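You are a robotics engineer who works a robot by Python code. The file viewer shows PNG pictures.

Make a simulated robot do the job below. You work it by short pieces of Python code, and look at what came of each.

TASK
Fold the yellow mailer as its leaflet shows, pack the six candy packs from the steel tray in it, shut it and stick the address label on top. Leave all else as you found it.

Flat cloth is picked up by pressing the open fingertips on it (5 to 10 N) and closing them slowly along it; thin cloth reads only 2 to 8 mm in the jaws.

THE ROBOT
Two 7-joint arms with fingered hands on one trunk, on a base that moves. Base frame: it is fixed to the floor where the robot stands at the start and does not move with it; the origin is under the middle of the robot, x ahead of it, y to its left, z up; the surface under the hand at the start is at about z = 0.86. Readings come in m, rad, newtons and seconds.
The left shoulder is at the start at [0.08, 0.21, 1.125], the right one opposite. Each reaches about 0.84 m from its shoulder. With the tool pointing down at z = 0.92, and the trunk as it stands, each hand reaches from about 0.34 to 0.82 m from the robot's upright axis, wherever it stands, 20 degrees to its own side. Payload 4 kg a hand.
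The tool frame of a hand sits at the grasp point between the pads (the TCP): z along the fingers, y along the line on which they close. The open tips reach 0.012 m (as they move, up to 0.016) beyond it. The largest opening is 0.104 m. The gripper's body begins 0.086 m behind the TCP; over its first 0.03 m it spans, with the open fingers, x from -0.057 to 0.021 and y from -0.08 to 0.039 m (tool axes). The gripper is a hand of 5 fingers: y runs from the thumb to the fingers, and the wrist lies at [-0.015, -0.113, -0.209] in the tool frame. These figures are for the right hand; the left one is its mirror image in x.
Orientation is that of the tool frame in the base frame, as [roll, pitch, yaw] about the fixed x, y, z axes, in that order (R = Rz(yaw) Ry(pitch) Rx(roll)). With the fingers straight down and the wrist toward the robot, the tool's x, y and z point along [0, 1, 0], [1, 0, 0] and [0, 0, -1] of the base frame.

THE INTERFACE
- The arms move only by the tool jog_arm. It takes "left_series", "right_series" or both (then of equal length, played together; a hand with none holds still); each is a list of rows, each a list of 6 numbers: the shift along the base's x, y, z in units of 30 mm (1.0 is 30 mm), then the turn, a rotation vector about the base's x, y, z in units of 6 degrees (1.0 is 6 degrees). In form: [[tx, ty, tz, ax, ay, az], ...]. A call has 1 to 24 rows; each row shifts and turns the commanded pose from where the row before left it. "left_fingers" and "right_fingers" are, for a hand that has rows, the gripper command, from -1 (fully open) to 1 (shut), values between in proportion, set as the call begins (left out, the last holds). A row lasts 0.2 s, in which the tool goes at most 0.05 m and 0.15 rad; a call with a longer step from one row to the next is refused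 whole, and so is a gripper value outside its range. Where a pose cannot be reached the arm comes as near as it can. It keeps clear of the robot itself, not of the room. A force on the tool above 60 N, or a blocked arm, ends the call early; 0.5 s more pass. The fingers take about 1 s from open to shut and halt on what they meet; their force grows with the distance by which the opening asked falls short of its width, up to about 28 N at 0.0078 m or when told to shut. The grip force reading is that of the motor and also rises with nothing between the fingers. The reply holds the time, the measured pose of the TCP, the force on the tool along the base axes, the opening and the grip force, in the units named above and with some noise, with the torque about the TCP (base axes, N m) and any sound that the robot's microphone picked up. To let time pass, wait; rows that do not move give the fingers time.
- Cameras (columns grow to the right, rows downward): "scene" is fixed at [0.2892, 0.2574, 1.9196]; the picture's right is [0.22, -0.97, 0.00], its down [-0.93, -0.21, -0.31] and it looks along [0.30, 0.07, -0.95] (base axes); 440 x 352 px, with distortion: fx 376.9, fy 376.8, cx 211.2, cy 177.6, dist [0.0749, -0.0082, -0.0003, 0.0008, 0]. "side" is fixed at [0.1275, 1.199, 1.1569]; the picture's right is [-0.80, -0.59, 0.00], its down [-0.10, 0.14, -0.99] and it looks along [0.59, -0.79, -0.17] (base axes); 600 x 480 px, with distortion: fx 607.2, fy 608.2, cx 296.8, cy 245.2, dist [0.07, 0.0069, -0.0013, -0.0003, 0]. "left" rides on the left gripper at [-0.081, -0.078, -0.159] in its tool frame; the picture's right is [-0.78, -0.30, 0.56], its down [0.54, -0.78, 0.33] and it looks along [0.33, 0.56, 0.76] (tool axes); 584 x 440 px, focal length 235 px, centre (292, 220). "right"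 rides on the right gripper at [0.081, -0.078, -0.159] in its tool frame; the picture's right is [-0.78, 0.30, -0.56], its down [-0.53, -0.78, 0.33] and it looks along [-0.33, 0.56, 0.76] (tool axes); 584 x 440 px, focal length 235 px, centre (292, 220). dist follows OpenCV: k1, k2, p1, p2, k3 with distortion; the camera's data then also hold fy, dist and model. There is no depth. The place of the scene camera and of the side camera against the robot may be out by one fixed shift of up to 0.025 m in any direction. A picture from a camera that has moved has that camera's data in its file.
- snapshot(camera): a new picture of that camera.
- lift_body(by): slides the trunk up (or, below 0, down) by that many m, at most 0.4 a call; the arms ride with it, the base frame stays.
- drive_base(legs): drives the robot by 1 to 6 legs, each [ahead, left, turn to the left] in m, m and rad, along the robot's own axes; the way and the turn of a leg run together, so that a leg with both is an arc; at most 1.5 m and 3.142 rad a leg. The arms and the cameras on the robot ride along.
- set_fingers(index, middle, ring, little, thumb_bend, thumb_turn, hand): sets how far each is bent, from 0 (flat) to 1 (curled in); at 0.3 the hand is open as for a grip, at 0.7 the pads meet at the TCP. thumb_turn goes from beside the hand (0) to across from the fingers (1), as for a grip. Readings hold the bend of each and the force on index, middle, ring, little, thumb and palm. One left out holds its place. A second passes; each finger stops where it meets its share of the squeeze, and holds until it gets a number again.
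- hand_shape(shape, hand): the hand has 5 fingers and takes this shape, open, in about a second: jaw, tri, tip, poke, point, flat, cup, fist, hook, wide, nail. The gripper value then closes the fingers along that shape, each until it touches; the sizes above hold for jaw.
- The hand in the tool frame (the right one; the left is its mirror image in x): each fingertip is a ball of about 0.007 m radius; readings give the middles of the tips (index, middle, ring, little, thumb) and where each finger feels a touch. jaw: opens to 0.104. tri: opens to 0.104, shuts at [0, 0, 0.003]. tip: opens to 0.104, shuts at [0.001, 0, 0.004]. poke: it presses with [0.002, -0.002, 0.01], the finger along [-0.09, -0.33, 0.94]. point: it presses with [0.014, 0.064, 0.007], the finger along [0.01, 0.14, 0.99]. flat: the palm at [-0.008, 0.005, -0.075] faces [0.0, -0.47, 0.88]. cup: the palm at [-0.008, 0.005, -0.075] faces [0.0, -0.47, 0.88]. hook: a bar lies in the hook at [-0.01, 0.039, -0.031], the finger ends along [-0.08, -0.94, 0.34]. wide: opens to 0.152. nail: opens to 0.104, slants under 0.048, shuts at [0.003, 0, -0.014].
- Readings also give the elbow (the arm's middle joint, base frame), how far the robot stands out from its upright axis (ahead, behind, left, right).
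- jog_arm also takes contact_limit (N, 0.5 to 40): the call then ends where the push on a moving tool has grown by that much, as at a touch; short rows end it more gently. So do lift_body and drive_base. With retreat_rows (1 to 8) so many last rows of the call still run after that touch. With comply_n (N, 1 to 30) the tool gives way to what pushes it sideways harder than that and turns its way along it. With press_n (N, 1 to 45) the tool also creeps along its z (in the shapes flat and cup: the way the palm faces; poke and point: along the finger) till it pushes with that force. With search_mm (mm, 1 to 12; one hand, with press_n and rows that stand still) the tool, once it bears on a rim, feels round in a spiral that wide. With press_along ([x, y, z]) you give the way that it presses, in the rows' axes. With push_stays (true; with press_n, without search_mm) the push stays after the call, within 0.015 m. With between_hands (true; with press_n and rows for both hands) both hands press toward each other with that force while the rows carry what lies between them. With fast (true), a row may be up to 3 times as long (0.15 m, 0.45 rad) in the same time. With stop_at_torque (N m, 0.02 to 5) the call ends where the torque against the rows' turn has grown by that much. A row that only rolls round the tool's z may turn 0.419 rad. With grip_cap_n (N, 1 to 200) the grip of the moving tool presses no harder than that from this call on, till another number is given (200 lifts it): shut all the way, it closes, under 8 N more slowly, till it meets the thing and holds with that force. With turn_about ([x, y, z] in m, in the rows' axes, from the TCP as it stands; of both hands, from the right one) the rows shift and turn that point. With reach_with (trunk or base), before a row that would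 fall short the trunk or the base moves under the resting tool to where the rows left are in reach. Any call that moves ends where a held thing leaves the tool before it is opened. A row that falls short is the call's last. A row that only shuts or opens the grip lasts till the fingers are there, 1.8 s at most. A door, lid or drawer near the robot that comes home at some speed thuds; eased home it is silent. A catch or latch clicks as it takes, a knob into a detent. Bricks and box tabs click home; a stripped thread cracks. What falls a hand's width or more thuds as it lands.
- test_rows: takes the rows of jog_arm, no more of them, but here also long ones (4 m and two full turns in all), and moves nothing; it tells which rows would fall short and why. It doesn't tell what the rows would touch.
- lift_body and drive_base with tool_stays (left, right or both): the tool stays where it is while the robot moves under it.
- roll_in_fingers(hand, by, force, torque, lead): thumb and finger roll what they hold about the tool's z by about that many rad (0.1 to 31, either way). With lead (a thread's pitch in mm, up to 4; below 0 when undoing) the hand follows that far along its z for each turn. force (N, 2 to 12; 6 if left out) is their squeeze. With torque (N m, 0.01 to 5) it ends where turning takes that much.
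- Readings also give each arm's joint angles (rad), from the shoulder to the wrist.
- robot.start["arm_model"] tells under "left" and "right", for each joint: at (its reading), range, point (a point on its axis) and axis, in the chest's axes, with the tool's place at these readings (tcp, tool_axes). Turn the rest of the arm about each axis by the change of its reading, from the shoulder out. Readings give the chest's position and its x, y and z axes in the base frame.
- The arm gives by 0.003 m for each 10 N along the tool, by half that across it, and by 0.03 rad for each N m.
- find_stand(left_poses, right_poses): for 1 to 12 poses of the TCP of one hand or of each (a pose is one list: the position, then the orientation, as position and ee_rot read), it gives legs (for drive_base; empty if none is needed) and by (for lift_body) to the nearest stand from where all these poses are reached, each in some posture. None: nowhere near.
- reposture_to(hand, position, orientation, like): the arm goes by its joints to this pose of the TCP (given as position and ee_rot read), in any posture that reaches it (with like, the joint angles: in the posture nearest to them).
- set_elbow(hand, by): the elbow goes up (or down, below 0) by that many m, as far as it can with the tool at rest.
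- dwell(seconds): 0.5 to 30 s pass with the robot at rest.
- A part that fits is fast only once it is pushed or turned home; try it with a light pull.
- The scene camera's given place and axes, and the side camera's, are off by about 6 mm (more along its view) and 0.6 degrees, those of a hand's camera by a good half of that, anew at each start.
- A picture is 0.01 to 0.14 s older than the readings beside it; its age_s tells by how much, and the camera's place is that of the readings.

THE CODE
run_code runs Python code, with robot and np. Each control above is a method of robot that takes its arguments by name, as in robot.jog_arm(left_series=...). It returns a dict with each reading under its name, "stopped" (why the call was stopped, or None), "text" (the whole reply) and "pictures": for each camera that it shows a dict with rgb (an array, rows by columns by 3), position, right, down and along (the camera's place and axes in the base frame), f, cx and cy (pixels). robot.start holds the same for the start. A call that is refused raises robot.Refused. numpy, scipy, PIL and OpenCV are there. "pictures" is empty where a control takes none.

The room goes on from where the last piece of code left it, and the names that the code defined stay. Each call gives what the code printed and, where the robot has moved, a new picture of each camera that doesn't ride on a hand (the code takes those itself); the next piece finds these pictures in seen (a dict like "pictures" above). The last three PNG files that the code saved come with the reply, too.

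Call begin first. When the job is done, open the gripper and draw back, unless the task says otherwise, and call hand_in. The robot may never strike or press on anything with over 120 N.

Request:
begin()

```text
The code runs in /workdir/runs/start0.
t: 0.0
left_position: [0.4657, 0.3886, 1.1535]
left_ee_rot: [-3.14, 0.002, 1.572]
left_ft_force: [-0.5, -1.0, 0.7]
left_moment: [-0.01, 0.0, -0.01]
left_gripper_width: 0.1037
left_grasp_force: 0.1
left_shape: jaw
left_bend: [0.3, 0.3, 0.3, 0.3, 0.3, 0.97]
left_finger forces: [0.0, 0.0, 0.0, 0.1, 0.0, 0.1]
left_fingertips: [[-0.0059, 0.0584, 0.0035], [0.0109, 0.0588, 0.0035], [0.0285, 0.0598, 0.0008], [0.0422, 0.0575, -0.0184], [0.0, -0.0592, 0.0014]]
left_joint angles: [1.035, 1.545, -0.499, 1.522, 1.173, -2.014, 0.202]
left_elbow: [0.2244, 0.4696, 1.1013]
right_position: [0.5315, -0.0629, 1.1104]
right_ee_rot: [-3.139, 0.002, 1.57]
right_ft_force: [0.0, -0.4, 0.2]
right_moment: [-0.03, -0.02, 0.03]
right_gripper_width: 0.1037
right_grasp_force: 0.0
right_shape: jaw
right_bend: [0.3, 0.3, 0.3, 0.3, 0.3, 0.97]
right_finger forces: [0.0, 0.0, 0.0, 0.1, 0.0, 0.1]
right_fingertips: [[0.0056, 0.0582, 0.003], [-0.011, 0.0592, 0.0039], [-0.0278, 0.0591, -0.0002], [-0.0429, 0.0567, -0.0192], [-0.0009, -0.0584, 0.002]]
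right_joint angles: [-0.712, 1.393, 0.443, 1.51, -0.817, -2.014, -0.201]
right_elbow: [0.298, -0.014, 1.0508]
trunk travel left (down, up): [-0.5, 0.34]
robot x, y, heading: [-0.0018, -0.0005, -0.001]
stands out: [0.608, 0.27, 0.542, 0.299]
chest position: [0.0026, 0.0018, 1.1247]
chest axes: [[1.0, 0.0, -0.0027], [0.0, 1.0, -0.0016], [0.0027, 0.0016, 1.0]]
at 0 s; pictures: scene, side
```

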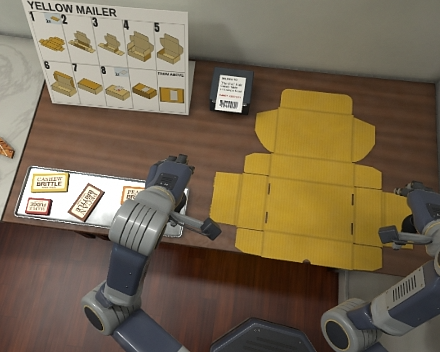

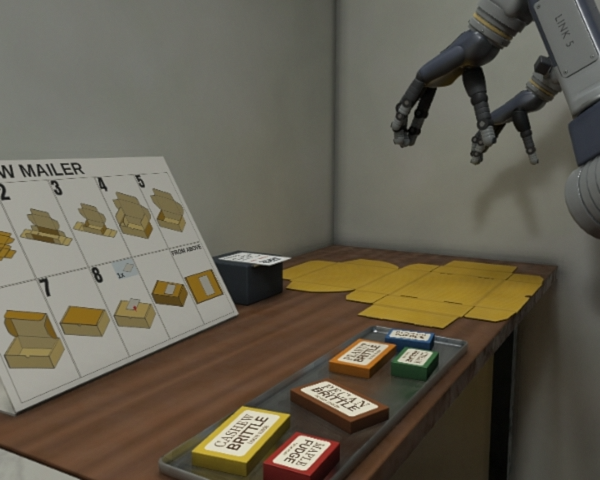

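```python
from PIL import Image
import cv2, json
print(robot.start.keys())
print({k:v for k,v in robot.start.items() if k not in ('pictures','text')})
for c,p in robot.start['pictures'].items():
    print(c,{k:(v if k!='rgb' else v.shape) for k,v in p.items()})
def snap(c):
    r=robot.snapshot(camera=c)
    return r['pictures'][c]
def save(img,name,s=1):
    im=Image.fromarray(np.ascontiguousarray(img))
    if s!=1: im=im.resize((int(im.width*s),int(im.height*s)),Image.BICUBIC)
    im.save(name)
L=snap('left');R=snap('right')
save(L['rgb'],'l.png',2);save(R['rgb'],'r.png',2)
save(robot.start['pictures']['scene']['rgb'],'s.png',3)
```

```text
dict_keys(['stopped', 'text', 't', 'left_position', 'left_ee_rot', 'left_ft_force', 'left_moment', 'left_gripper_width', 'left_grasp_force', 'left_shape', 'left_bend', 'left_finger forces', 'left_fingertips', 'left_joint angles', 'left_elbow', 'right_position', 'right_ee_rot', 'right_ft_force', 'right_moment', 'right_gripper_width', 'right_grasp_force', 'right_shape', 'right_bend', 'right_finger forces', 'right_fingertips', 'right_joint angles', 'right_elbow', 'trunk travel left (down, up)', 'robot x, y, heading', 'stands out', 'chest position', 'chest axes', 'pictures', 'arm_model'])
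{'stopped': None, 't': 0.0, 'left_position': [0.4657, 0.3886, 1.1535], 'left_ee_rot': [-3.14, 0.002, 1.572], 'left_ft_force': [-0.5, -1.0, 0.7], 'left_moment': [-0.01, 0.0, -0.01], 'left_gripper_width': 0.1037, 'left_grasp_force': 0.1, 'left_shape': 'jaw', 'left_bend': [0.3, 0.3, 0.3, 0.3, 0.3, 0.97], 'left_finger forces': [0.0, 0.0, 0.0, 0.1, 0.0, 0.1], 'left_fingertips': [[-0.0059, 0.0584, 0.0035], [0.0109, 0.0588, 0.0035], [0.0285, 0.0598, 0.0008], [0.0422, 0.0575, -0.0184], [0.0, -0.0592, 0.0014]], 'left_joint angles': [1.035, 1.545, -0.499, 1.522, 1.173, -2.014, 0.202], 'left_elbow': [0.2244, 0.4696, 1.1013], 'right_position': [0.5315, -0.0629, 1.1104], 'right_ee_rot': [-3.139, 0.002, 1.57], 'right_ft_force': [0.0, -0.4, 0.2], 'right_moment': [-0.03, -0.02, 0.03], 'right_gripper_width': 0.1037, 'right_grasp_force': 0.0, 'right_shape': 'jaw', 'right_bend': [0.3, 0.3, 0.3, 0.3, 0.3, 0.97], 'right_finger forces': [0.0, 0.0, 0.0, 0.1, 0.0, 0.1], 'right_fingertips': [[0.0056, 0.0582, 0.003], [-0.011, 0.0592, 0.0039], [-0.0278, 0.0591, -0.0002], [-0.0429, 0.0567, -0.0192], [-0.0009, -0.0584, 0.002]], 'right_joint angles': [-0.712, 1.393, 0.443, 1.51, -0.817, -2.014, -0.201], 'right_elbow': [0.298, -0.014, 1.0508], 'trunk travel left (down, up)': [-0.5, 0.34], 'robot x, y, heading': [-0.0018, -0.0005, -0.001], 'stands out': [0.608, 0.27, 0.542, 0.299], 'chest position': [0.0026, 0.0018, 1.1247], 'chest axes': [[1.0, 0.0, -0.0027], [0.0, 1.0, -0.0016], [0.0027, 0.0016, 1.0]], 'arm_model': {'left': {'at': [1.03533, 1.54531, -0.49847, 1.52175, 1.17321, -2.01428, 0.20263], 'range': [[-1.8675, 1.8675], [-1.15192, 2.16421], [-2.56563, 2.56563], [0.03491, 2.56563], [-2.86234, 2.86234], [-2.00713, 2.00713], [-3.00197, 3.00197]], 'point': [[0.0768, 0.2081, 0.0706], [0.077, 0.2082,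 0.0006], [0.1229, 0.2856, -0.0014], [0.2216, 0.4707, -0.0238], [0.2545, 0.4356, 0.0617], [0.3453, 0.3981, 0.2405], [0.3876, 0.3983, 0.1848]], 'axis': [[-0.0027, -0.0016, 1.0], [0.86, -0.5102, 0.0015], [-0.5101, -0.8598, 0.0227], [0.7504, -0.4578, -0.4767], [-0.4447, 0.1838, -0.8766], [-0.1602, -0.9793, -0.124], [-0.6052, -0.0018, 0.7961]], 'slides': [False, False, False, False, False, False, False], 'tcp': [0.4596, 0.3836, 0.0318], 'tool_axes': [[0.0, 1.0, 0.0022], [1.0, 0.0, 0.0042], [0.0042, 0.0022, -1.0]]}, 'right': {'at': [-0.71262, 1.39295, 0.44401, 1.50919, -0.81681, -2.01498, -0.20054], 'range': [[-1.8675, 1.8675], [-1.15192, 2.16421], [-2.56563, 2.56563], [0.03491, 2.56563], [-2.86234, 2.86234], [-2.00713, 2.00713], [-3.00197, 3.00197]], 'point': [[0.0768, -0.2119, 0.07], [0.077, -0.2118, 0.0], [0.1441, -0.1538, -0.0157], [0.2926, -0.0142, -0.07], [0.3209, -0.0448, 0.0188], [0.4115, -0.0819, 0.1977], [0.4539, -0.0818, 0.142]], 'axis': [[0.0027, 0.0016, -1.0], [0.6538, -0.7567, 0.0005], [0.7452, 0.6438, -0.1739], [0.534, -0.7323, -0.4225], [0.4445, -0.1819, 0.8771], [-0.1586, -0.9797, -0.1228], [0.6051, 0.0018, -0.7961]], 'slides': [False, False, False, False, False, False, False], 'tcp': [0.5259, -0.0664, -0.011], 'tool_axes': [[0.0, 1.0, 0.0023], [1.0, 0.0, 0.0041], [0.0041, 0.0023, -1.0]]}}}
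scene {'position': array([0.2892, 0.2574, 1.9196]), 'right': array([ 0.2231, -0.9748,  0.    ]), 'down': array([-0.9269, -0.2122, -0.3096]), 'along': array([ 0.3018,  0.0691, -0.9509]), 'f': 376.9, 'cx': 211.2, 'cy': 177.6, 'fy': 376.8, 'dist': array([ 0.0749, -0.0082, -0.0003,  0.0008,  0.    ]), 'model': 'radial', 'age_s': 0.094, 'rgb': (352, 440, 3)}
right {'position': array([0.4542, 0.0188, 1.2693]), 'right': array([ 0.2971, -0.7753,  0.5573]), 'down': array([-0.778 , -0.535 , -0.3294]), 'along': array([ 0.5536, -0.3357, -0.7621]), 'f': 234.8, 'cx': 292.0, 'cy': 220.0, 'age_s': 0.029, 'rgb': (440, 584, 3)}
left {'position': array([0.3872, 0.3056, 1.3128]), 'right': array([-0.2969, -0.777 , -0.5551]), 'down': array([-0.7765,  0.5348, -0.3331]), 'along': array([ 0.5557,  0.3321, -0.7622]), 'f': 234.8, 'cx': 292.0, 'cy': 220.0, 'age_s': 0.026, 'rgb': (440, 584, 3)}
side {'position': array([0.1275, 1.199 , 1.1569]), 'right': array([-0.8043, -0.5943,  0.    ]), 'down': array([-0.1017,  0.1377, -0.9852]), 'along': array([ 0.5855, -0.7924, -0.1712]), 'f': 607.2, 'cx': 296.8, 'cy': 245.2, 'fy': 608.2, 'dist': array([ 0.07  ,  0.0069, -0.0013, -0.0003,  0.    ]), 'model': 'radial', 'age_s': 0.047, 'rgb': (480, 600, 3)}
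at 0 s; pictures: l.png, r.png, s.png
```

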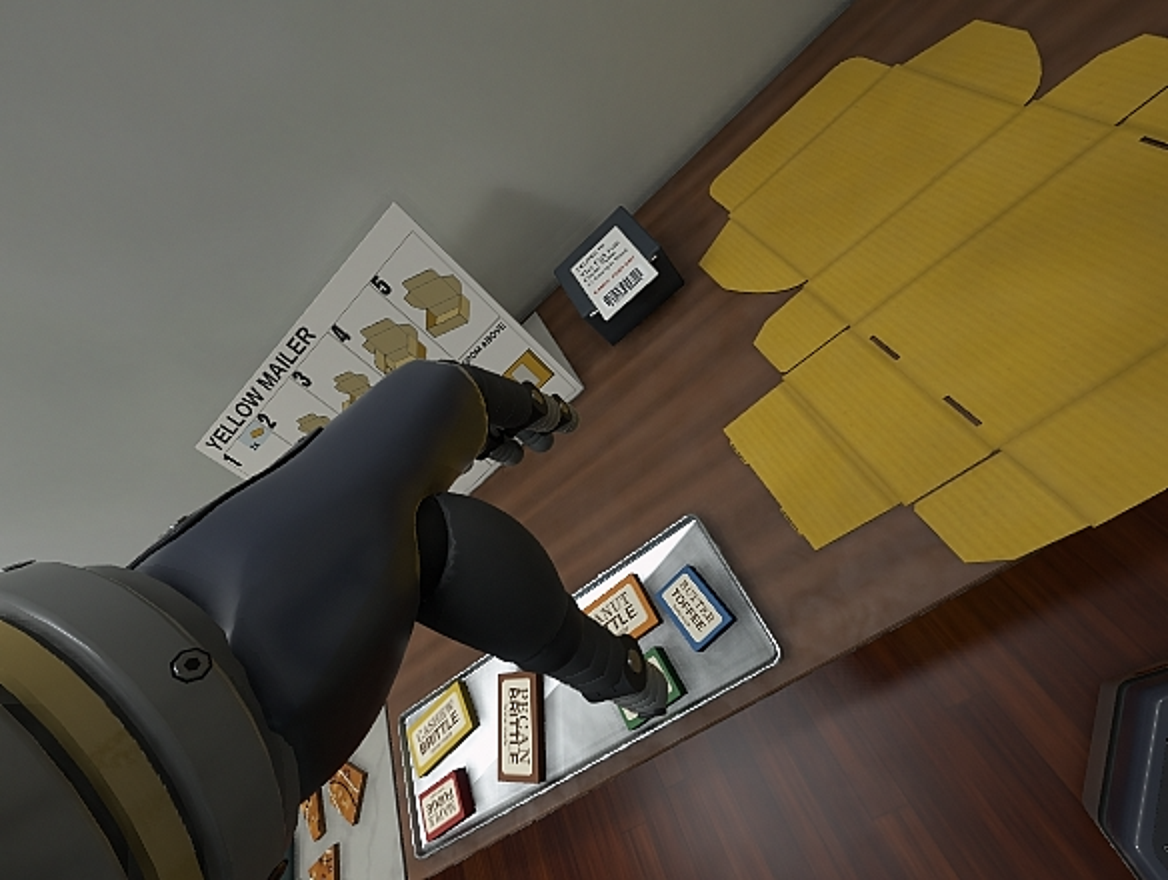

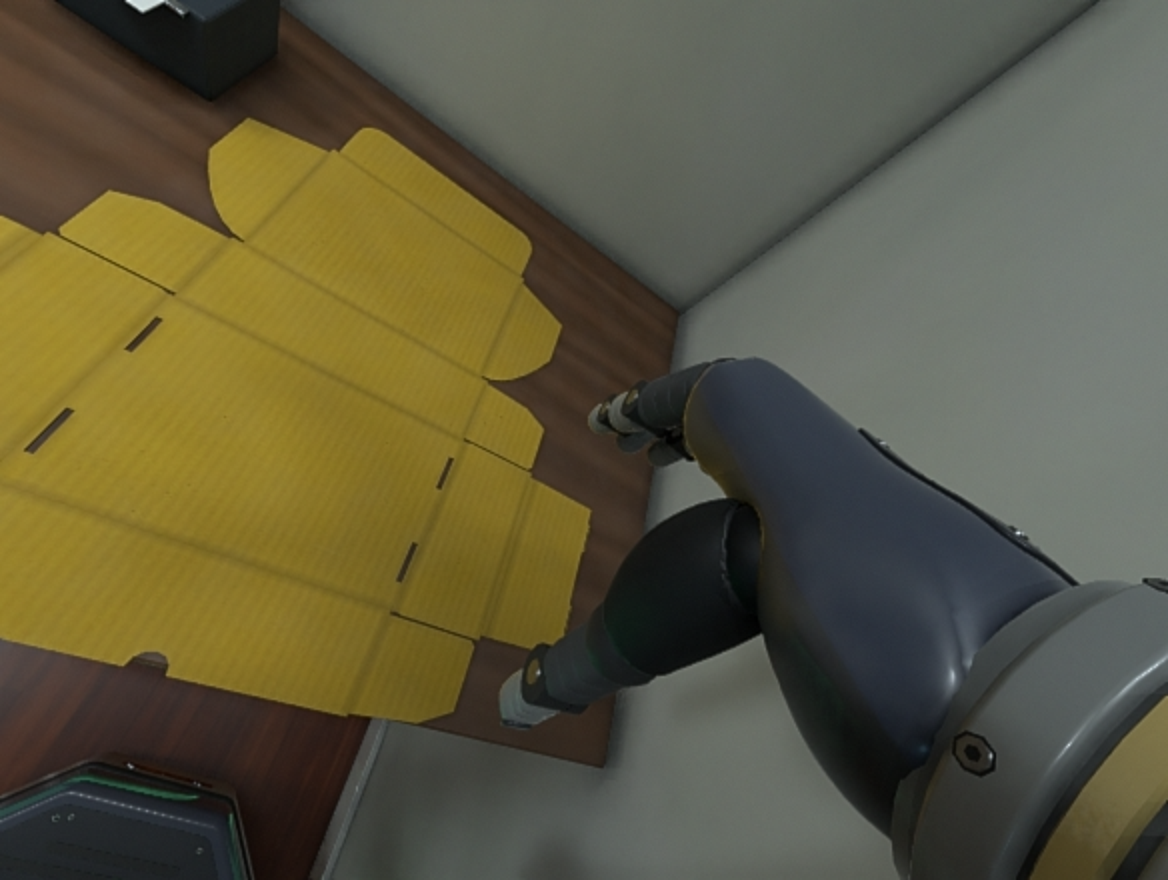

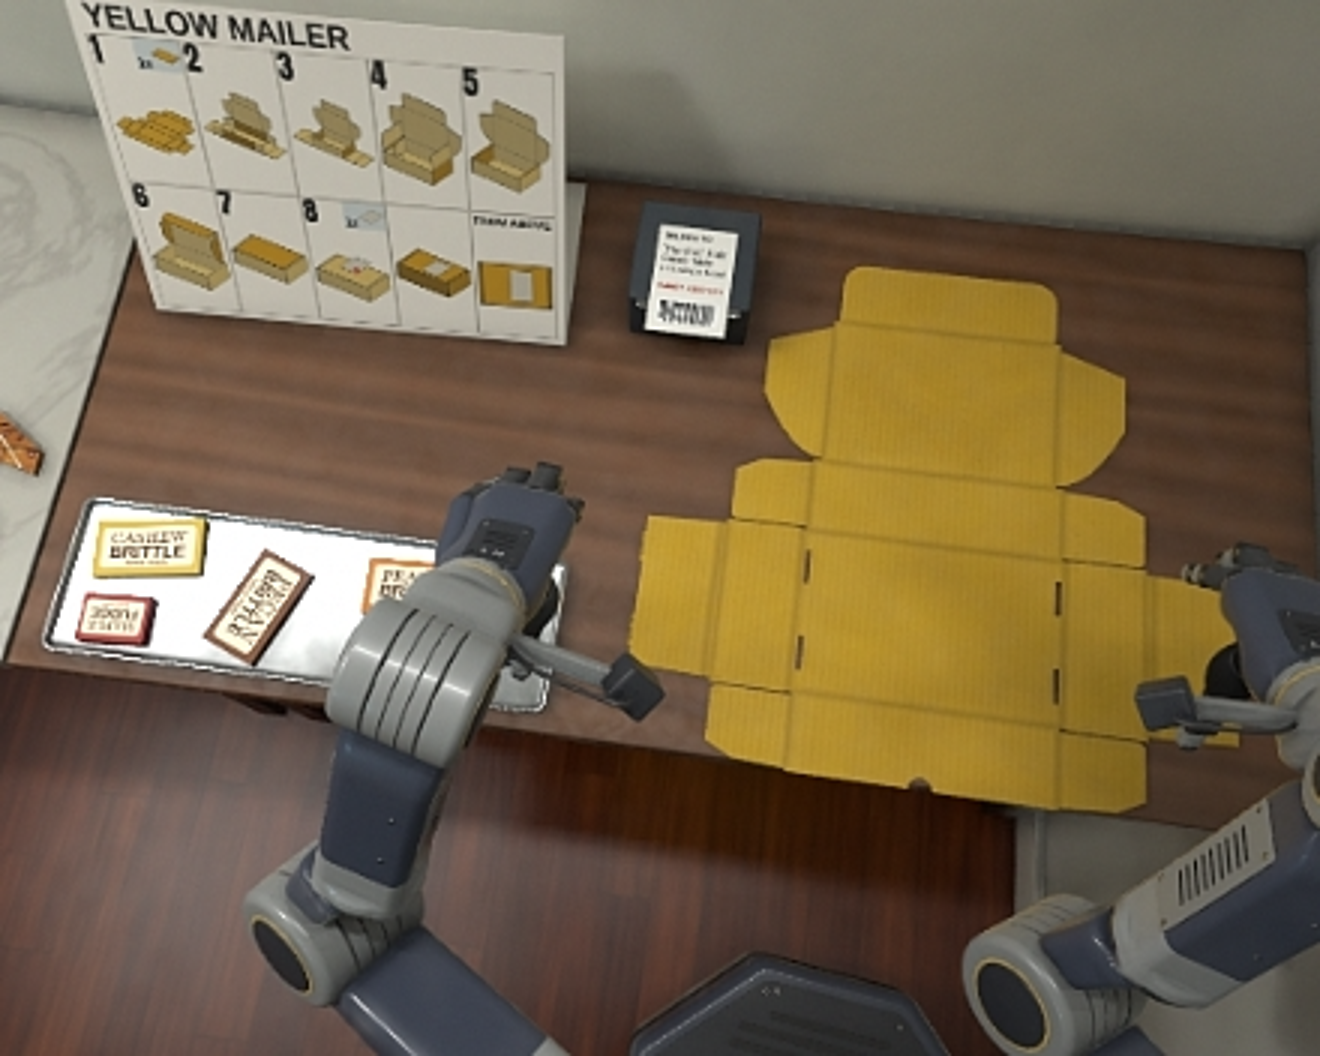

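```python
from scipy.spatial.transform import Rotation as Rot
def proj(cam,P):
    P=np.atleast_2d(np.array(P,float))-cam['position']
    x=P@cam['right'];y=P@cam['down'];z=P@cam['along']
    a=x/z;b=y/z
    if 'dist' in cam and cam['dist'] is not None:
        k1,k2,p1,p2,k3=cam['dist'];r2=a*a+b*b
        k=1+k1*r2+k2*r2**2+k3*r2**3
        a,b=a*k+2*p1*a*b+p2*(r2+2*a*a), b*k+p1*(r2+2*b*b)+2*p2*a*b
    return np.stack([cam['f']*a+cam['cx'],cam.get('fy',cam['f'])*b+cam['cy']],-1)
def ray(cam,u,v):
    a=(u-cam['cx'])/cam['f'];b=(v-cam['cy'])/cam.get('fy',cam['f'])
    if 'dist' in cam and cam['dist'] is not None:
        q=cv2.undistortPoints(np.array([[[a,b]]],float),np.eye(3),np.array(cam['dist']))[0,0];a,b=q
    d=a*cam['right']+b*cam['down']+cam['along']
    return d/np.linalg.norm(d)
def bp(cam,u,v,z=0.86):
    d=ray(cam,u,v);t=(z-cam['position'][2])/d[2]
    return cam['position']+t*d
def tri(obs):
    A=np.zeros((3,3));b=np.zeros(3)
    for cam,u,v in obs:
        d=ray(cam,u,v);M=np.eye(3)-np.outer(d,d);A+=M;b+=M@cam['position']
    p=np.linalg.solve(A,b)
    return p,[np.round(proj(c,p)[0]-[u,v],1) for c,u,v in obs]
def ortho(cam,x0,x1,y0,y1,z=0.86,res=0.001,grid=0.05):
    xs=np.arange(x1,x0,-res);ys=np.arange(y1,y0,-res)
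    X,Y=np.meshgrid(xs,ys,indexing='ij')
    P=np.stack([X.ravel(),Y.ravel(),np.full(X.size,z)],-1)
    uv=proj(cam,P).reshape(X.shape+(2,)).astype(np.float32)
    im=cv2.remap(cam['rgb'],uv[...,0],uv[...,1],cv2.INTER_CUBIC).copy()
    if grid:
        for x in np.arange(np.ceil(x0/grid)*grid,x1,grid):
            r=int(round((x1-x)/res));cv2.line(im,(0,r),(12,r),(0,255,255),1);cv2.putText(im,'%.2f'%x,(14,r+4),0,0.4,(0,255,255),1)
            for y in np.arange(np.ceil(y0/grid)*grid,y1,grid):
                c=int(round((y1-y)/res));cv2.circle(im,(c,r),1,(0,255,255),-1)
        for y in np.arange(np.ceil(y0/grid)*grid,y1,grid):
            c=int(round((y1-y)/res));cv2.line(im,(c,0),(c,12),(0,255,255),1);cv2.putText(im,'%.2f'%y,(c-15,24),0,0.4,(0,255,255),1)
    return im
S0=robot.start['pictures']['scene'];D0=robot.start['pictures']['side']
save(ortho(S0,0.2,1.1,-0.35,1.05),'o.png')
save(D0['rgb'][140:420,0:300],'d.png',4)
save(ortho(R,0.2,1.1,-0.35,0.6),'o2.png')
```

```text
at 0 s; pictures: o.png, d.png, o2.png
```

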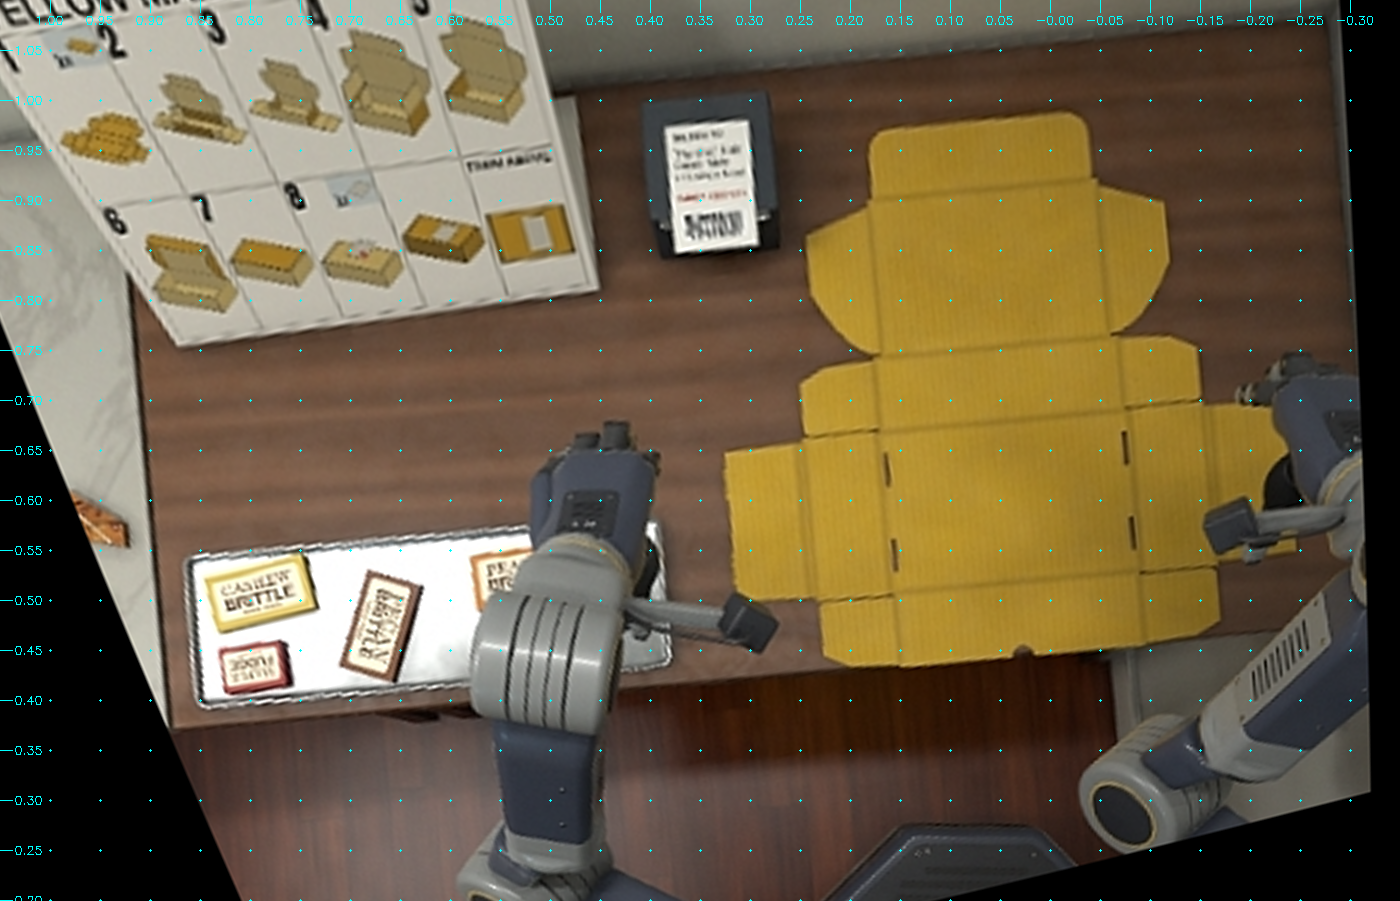

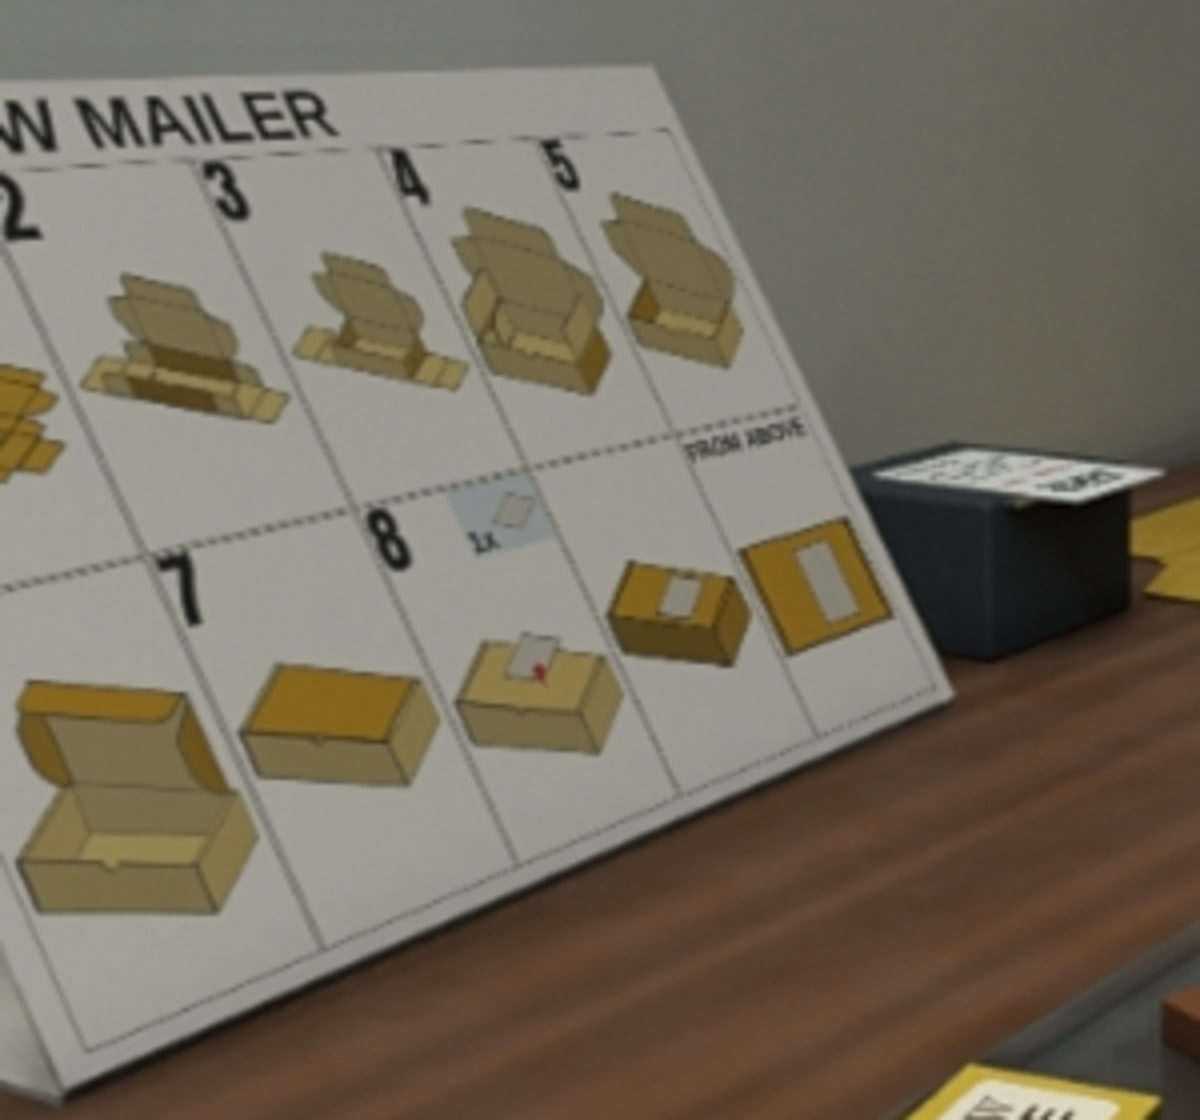

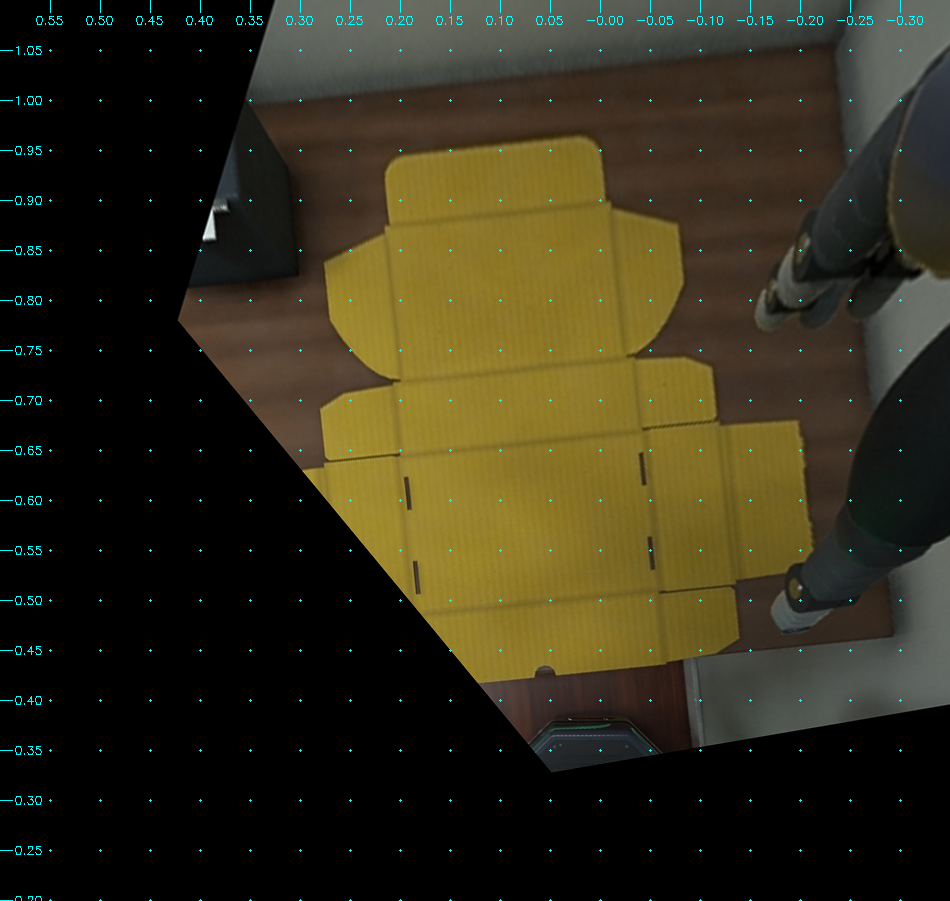

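```python
ST=dict(robot.start)
def upd(r):
    global ST
    for k,v in r.items():
        if k not in('pictures',): ST[k]=v
    return r
def pos(h): return np.array(ST[h+'_position'],float)
def rot(h): return Rot.from_euler('xyz',ST[h+'_ee_rot']).as_matrix()
def Rx(a): return Rot.from_euler('x',a,degrees=True).as_matrix()
def Ry(a): return Rot.from_euler('y',a,degrees=True).as_matrix()
def Rz(a): return Rot.from_euler('z',a,degrees=True).as_matrix()
RD=np.array([[0,1,0],[1,0,0],[0,0,-1.]])
def seg(p0,R0,p1,R1,step=0.03,astep=0.1,n=None):
    d=np.array(p1)-p0;w=Rot.from_matrix(R1@R0.T).as_rotvec()
    if n is None: n=max(1,int(np.ceil(np.linalg.norm(d)/step-1e-9)),int(np.ceil(np.linalg.norm(w)/astep-1e-9)))
    return [list(np.r_[d/n/0.03,np.degrees(w)/n/6])]*n
def show(r,hs=('left','right')):
    print('t',r.get('t'),'stopped',r.get('stopped'))
    for h in hs:
        print(' ',h,'p',ST[h+'_position'],'e',np.round(np.degrees(ST[h+'_ee_rot']),1),'F',ST[h+'_ft_force'],'w',ST[h+'_gripper_width'],'g',ST[h+'_grasp_force'],'ff',ST[h+'_finger forces'],'elb',ST[h+'_elbow'])
    for l in r['text'].split('\n'):
        k=l.split(':')[0]
        if k not in robot.start and l.strip(): print('  >>',l)
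CAMP={'left':np.array([-0.081,-0.078,-0.159]),'right':np.array([0.081,-0.078,-0.159])}
CAMA={'left':np.array([0.33,0.56,0.76]),'right':np.array([-0.33,0.56,0.76])}
# leaflet corners
for nm,o in dict(TR=[(S0,565/3,37/3),(D0,657/4,140+67/4),(L,393/2,203/2)],BR=[(S0,567/3,344/3),(D0,955/4,140+695/4),(L,583/2,388/2)],BL=[(S0,157/3,309/3),(D0,65/4,140+1095/4)]).items():
    print(nm,tri(o))
Rt=Rz(20)@Ry(-30)@RD
p=np.array([0.62,0.70,1.20])
print(p+Rt@CAMP['left'],Rt@CAMA['left'])
r=robot.test_rows(left_series=seg(pos('left'),rot('left'),p,Rt));print(r['text'])
```

```text
TR (array([0.94442817, 0.48331134, 1.12710297]), [array([-6.3,  3.3]), array([-2.1, -0.2]), array([ 3.3, -8.4])])
BR (array([0.79589465, 0.46074587, 0.86680857]), [array([-5.3,  2.5]), array([-0.5,  0.4]), array([ 2.7, -6.6])])
BL (array([0.75266147, 0.8703584 , 0.8596761 ]), [array([0.1, 0.2]), array([-0.6, -0.3])])
[0.50952185 0.57359084 1.29869804] [ 0.69994325  0.60593717 -0.37817931]
left hand would fall short: row 12 (row 12: the arm would meet the robot's body; short by 0.01 m and 0.017 rad; another posture of the arm reaches the last pose; with reach_with the robot looks for a place from which the rows are in reach)
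left fingertips at the last pose, as now bent (base frame): [[0.67, 0.709, 1.227], [0.665, 0.725, 1.227], [0.659, 0.741, 1.231], [0.642, 0.751, 1.246], [0.572, 0.68, 1.169]]
at 0 s; pictures: scene, side
```

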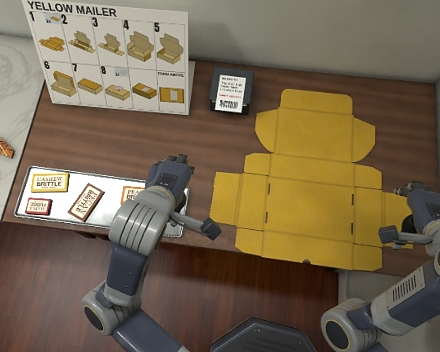

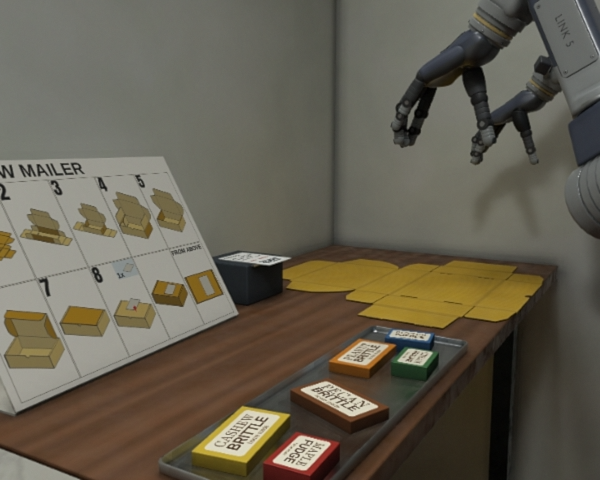

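```python
def jog(**kw):
    r=upd(robot.jog_arm(**kw));return r
def mv(h,p=None,R=None,step=0.03,astep=0.1,fing=None,test=True,quiet=False,hold=0,**kw):
    p=pos(h) if p is None else np.array(p,float);R=rot(h) if R is None else R
    rows=seg(pos(h),rot(h),p,R,step,astep)+[[0]*6]*hold
    if test:
        t=robot.test_rows(**{h+'_series':seg(pos(h),rot(h),p,R,n=min(len(rows),12))})['text']
        if 'fall short' in t and 'no row' not in t.lower(): 
            print('NOT MOVED:',t.split('\n')[0]);return None
    for i in range(0,len(rows),24):
        a={h+'_series':rows[i:i+24]}
        if fing is not None: a[h+'_fingers']=fing
        r=jog(**a,**kw)
        if r['stopped']: break
    if not quiet or r['stopped']: show(r,(h,))
    return r
print(robot.test_rows(left_series=seg(pos('left'),rot('left'),[0.63,0.62,1.05],Ry(-12)@RD))['text'])
r=mv('left',[0.63,0.62,1.05],Ry(-12)@RD)
if r:
    L1=snap('left');save(L1['rgb'],'l.png',2)
```

```text
every row is in reach
left fingertips at the last pose, as now bent (base frame): [[0.686, 0.611, 1.06], [0.687, 0.628, 1.059], [0.687, 0.645, 1.063], [0.68, 0.66, 1.081], [0.571, 0.617, 1.036]]
t 3.4 stopped None
  left p [0.6271, 0.6171, 1.0501] e [167.9   0.   90. ] F [-0.2, -0.3, 0.3] w 0.1037 g 0.1 ff [0.0, 0.0, 0.0, 0.0, 0.0, 0.0] elb [0.2492, 0.4566, 1.1206]
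  >> left joints allow a turn about the tool's z of: [0.0, -1.745]
at 3 s; pictures: scene, side, l.png
```

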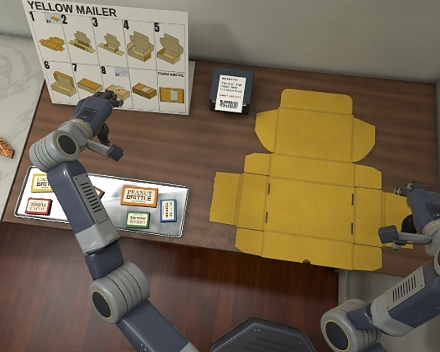

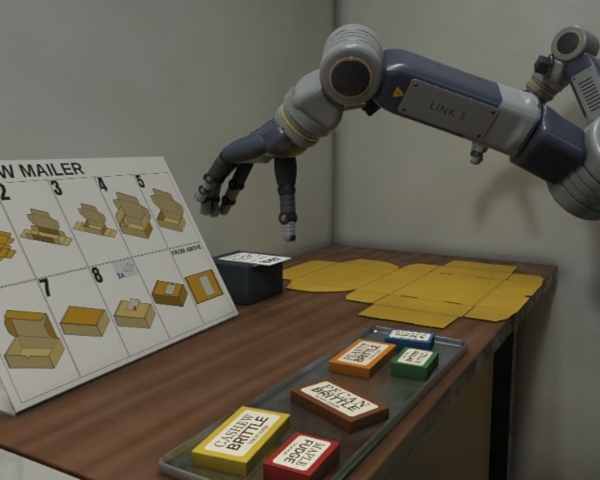

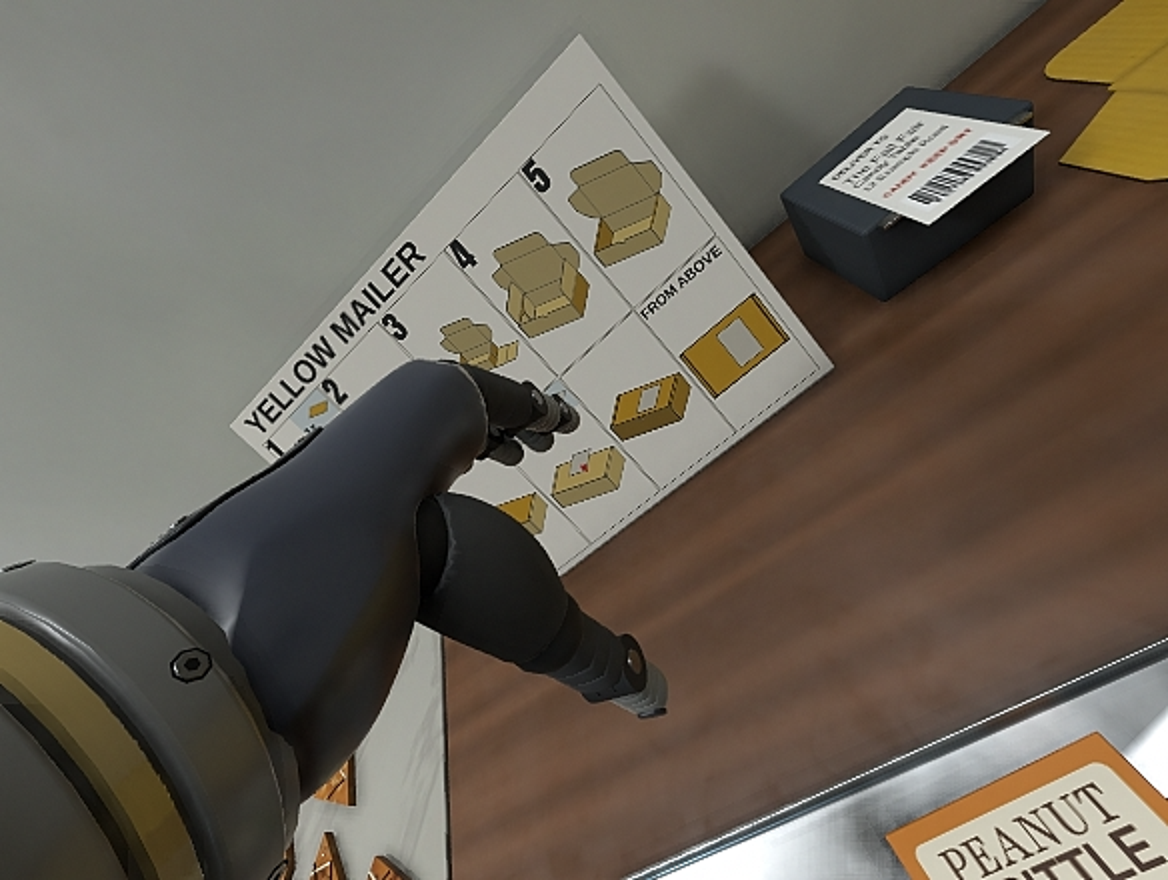

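```python
def planeimg(cam,O,U,V,w,h,res):
    us=np.arange(0,w,res);vs=np.arange(0,h,res)
    A,B=np.meshgrid(us,vs)
    P=np.array(O)+A.reshape(-1,1)*np.array(U)+B.reshape(-1,1)*np.array(V)
    uv=proj(cam,P).reshape(A.shape+(2,)).astype(np.float32)
    return cv2.remap(cam['rgb'],uv[...,0],uv[...,1],cv2.INTER_CUBIC)
U=np.array([0.105,-0.994,0]);V=np.array([-0.148,-0.022,-0.26]);V/=np.linalg.norm(V)
O=np.array([0.944,0.495,1.127])-U*0.45-V*0.02
r=mv('left',[0.69,0.78,1.0],Ry(-15)@RD)
if r:
    L2=snap('left');save(L2['rgb'],'l.png',2)
    save(planeimg(L2,O,U,V,0.48,0.34,0.0004),'p2.png')
save(planeimg(L1,O,U,V,0.48,0.34,0.0004),'p1.png')
```

```text
NOT MOVED: left hand would fall short: row 1, 2, 3, 4, 5, 6, 7 (row 1: joint 4 at its end (1 is at the shoulder); short by 0.005 m and 0.0 rad; no clear posture reaches the last pose from here; it does with the base 0.141 m ahead and 0.141 to the left; with reach_with the robot looks for a place from which the rows are in reach)
at 3 s; pictures: scene, side, p1.png
```

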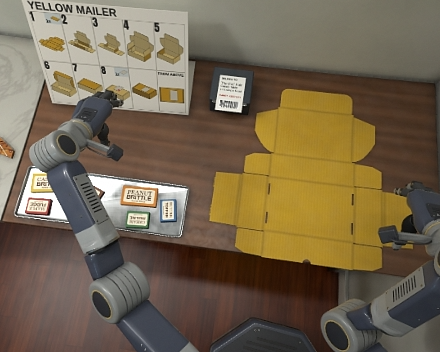

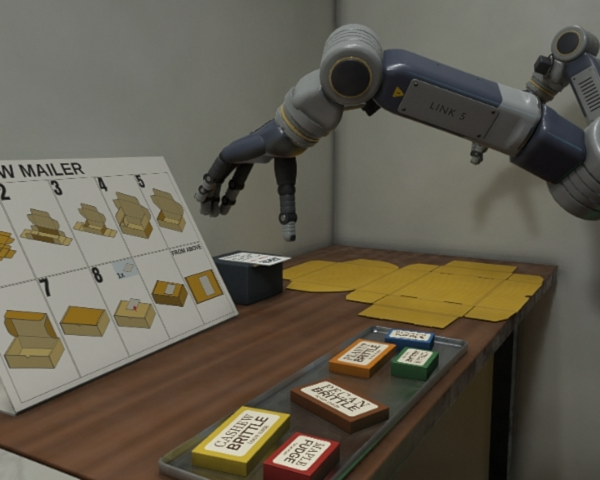

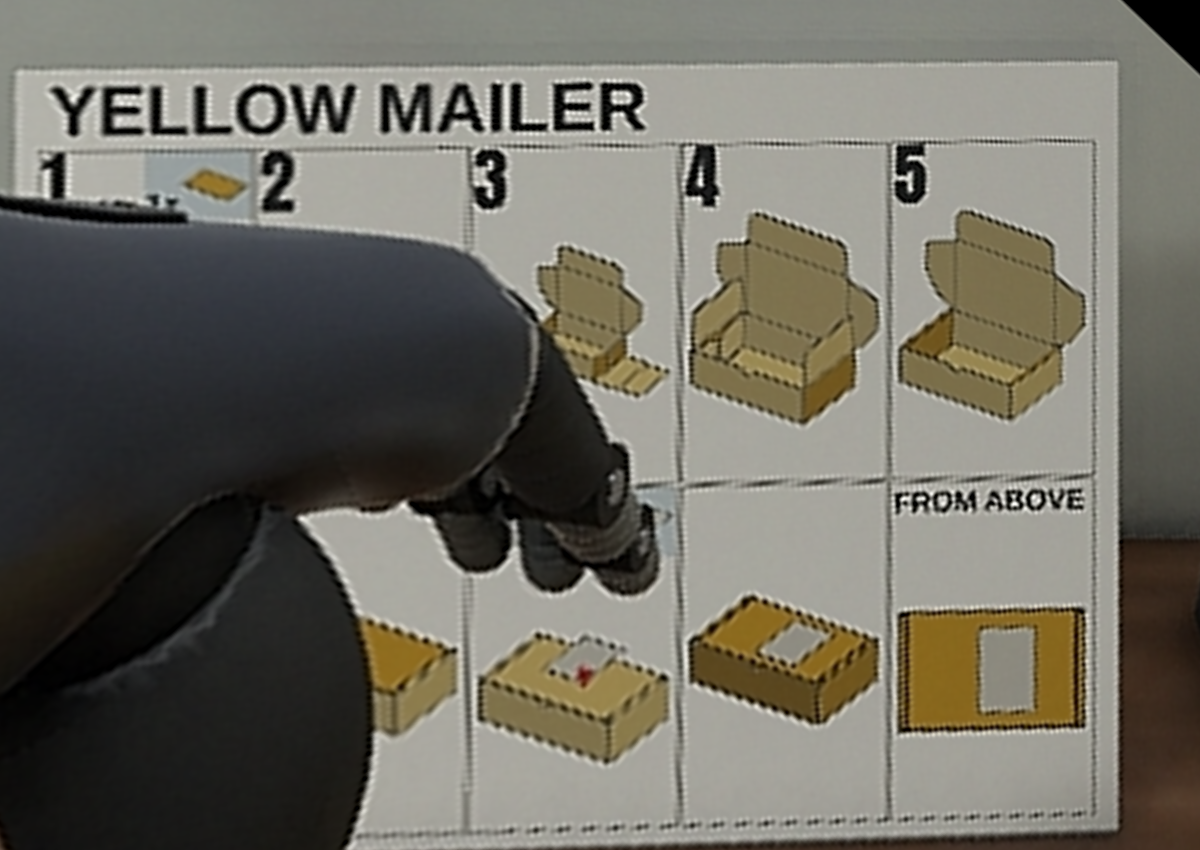

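```python
r=mv('left',[0.55,0.55,1.06],Ry(-12)@RD)
r=upd(robot.drive_base(legs=[[0.0,0.10,0.0],[0.02,0.12,0.095]]));show(r);print(ST['robot x, y, heading'],ST['stands out'])
r=mv('left',[0.67,0.78,1.0],Ry(-15)@RD)
if r:
    L2=snap('left');save(L2['rgb'],'l.png',2)
    save(planeimg(L2,O,U,V,0.48,0.34,0.0004),'p2.png')
```

```text
t 5.3 stopped None
  left p [0.551, 0.5485, 1.0612] e [167.9   0.   90. ] F [0.1, 0.1, -0.7] w 0.1037 g 0.0 ff [0.0, 0.0, 0.0, 0.0, 0.0, 0.0] elb [0.1802, 0.4777, 1.0498]
  >> left joints allow a turn about the tool's z of: [0.873, -2.443]
t 8.1 stopped None
  left p [0.5112, 0.8205, 1.0603] e [167.9   0.   95.4] F [0.0, -0.5, -1.0] w 0.1037 g 0.1 ff [0.1, 0.0, 0.0, 0.1, 0.1, 0.0] elb [0.1496, 0.7179, 1.0483]
  right p [0.5508, 0.2108, 1.1121] e [-1.799e+02  1.000e-01  9.530e+01] F [0.2, -1.2, 0.2] w 0.1037 g 0.1 ff [0.0, 0.0, 0.1, 0.1, 0.0, 0.0] elb [0.3089, 0.2351, 1.0557]
[0.0151, 0.2206, 0.095] [0.622, 0.27, 0.61, 0.299]
t 9.7 stopped None
  left p [0.672, 0.7819, 1.0] e [165.2   0.3  89.8] F [0.3, -0.1, 0.3] w 0.1037 g 0.0 ff [0.0, 0.1, 0.1, 0.1, 0.0, 0.1] elb [0.2538, 0.6713, 1.0614]
  >> left joints allow a turn about the tool's z of: [0.349, -1.745]
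at 10 s; pictures: scene, side, l.png, p2.png
```

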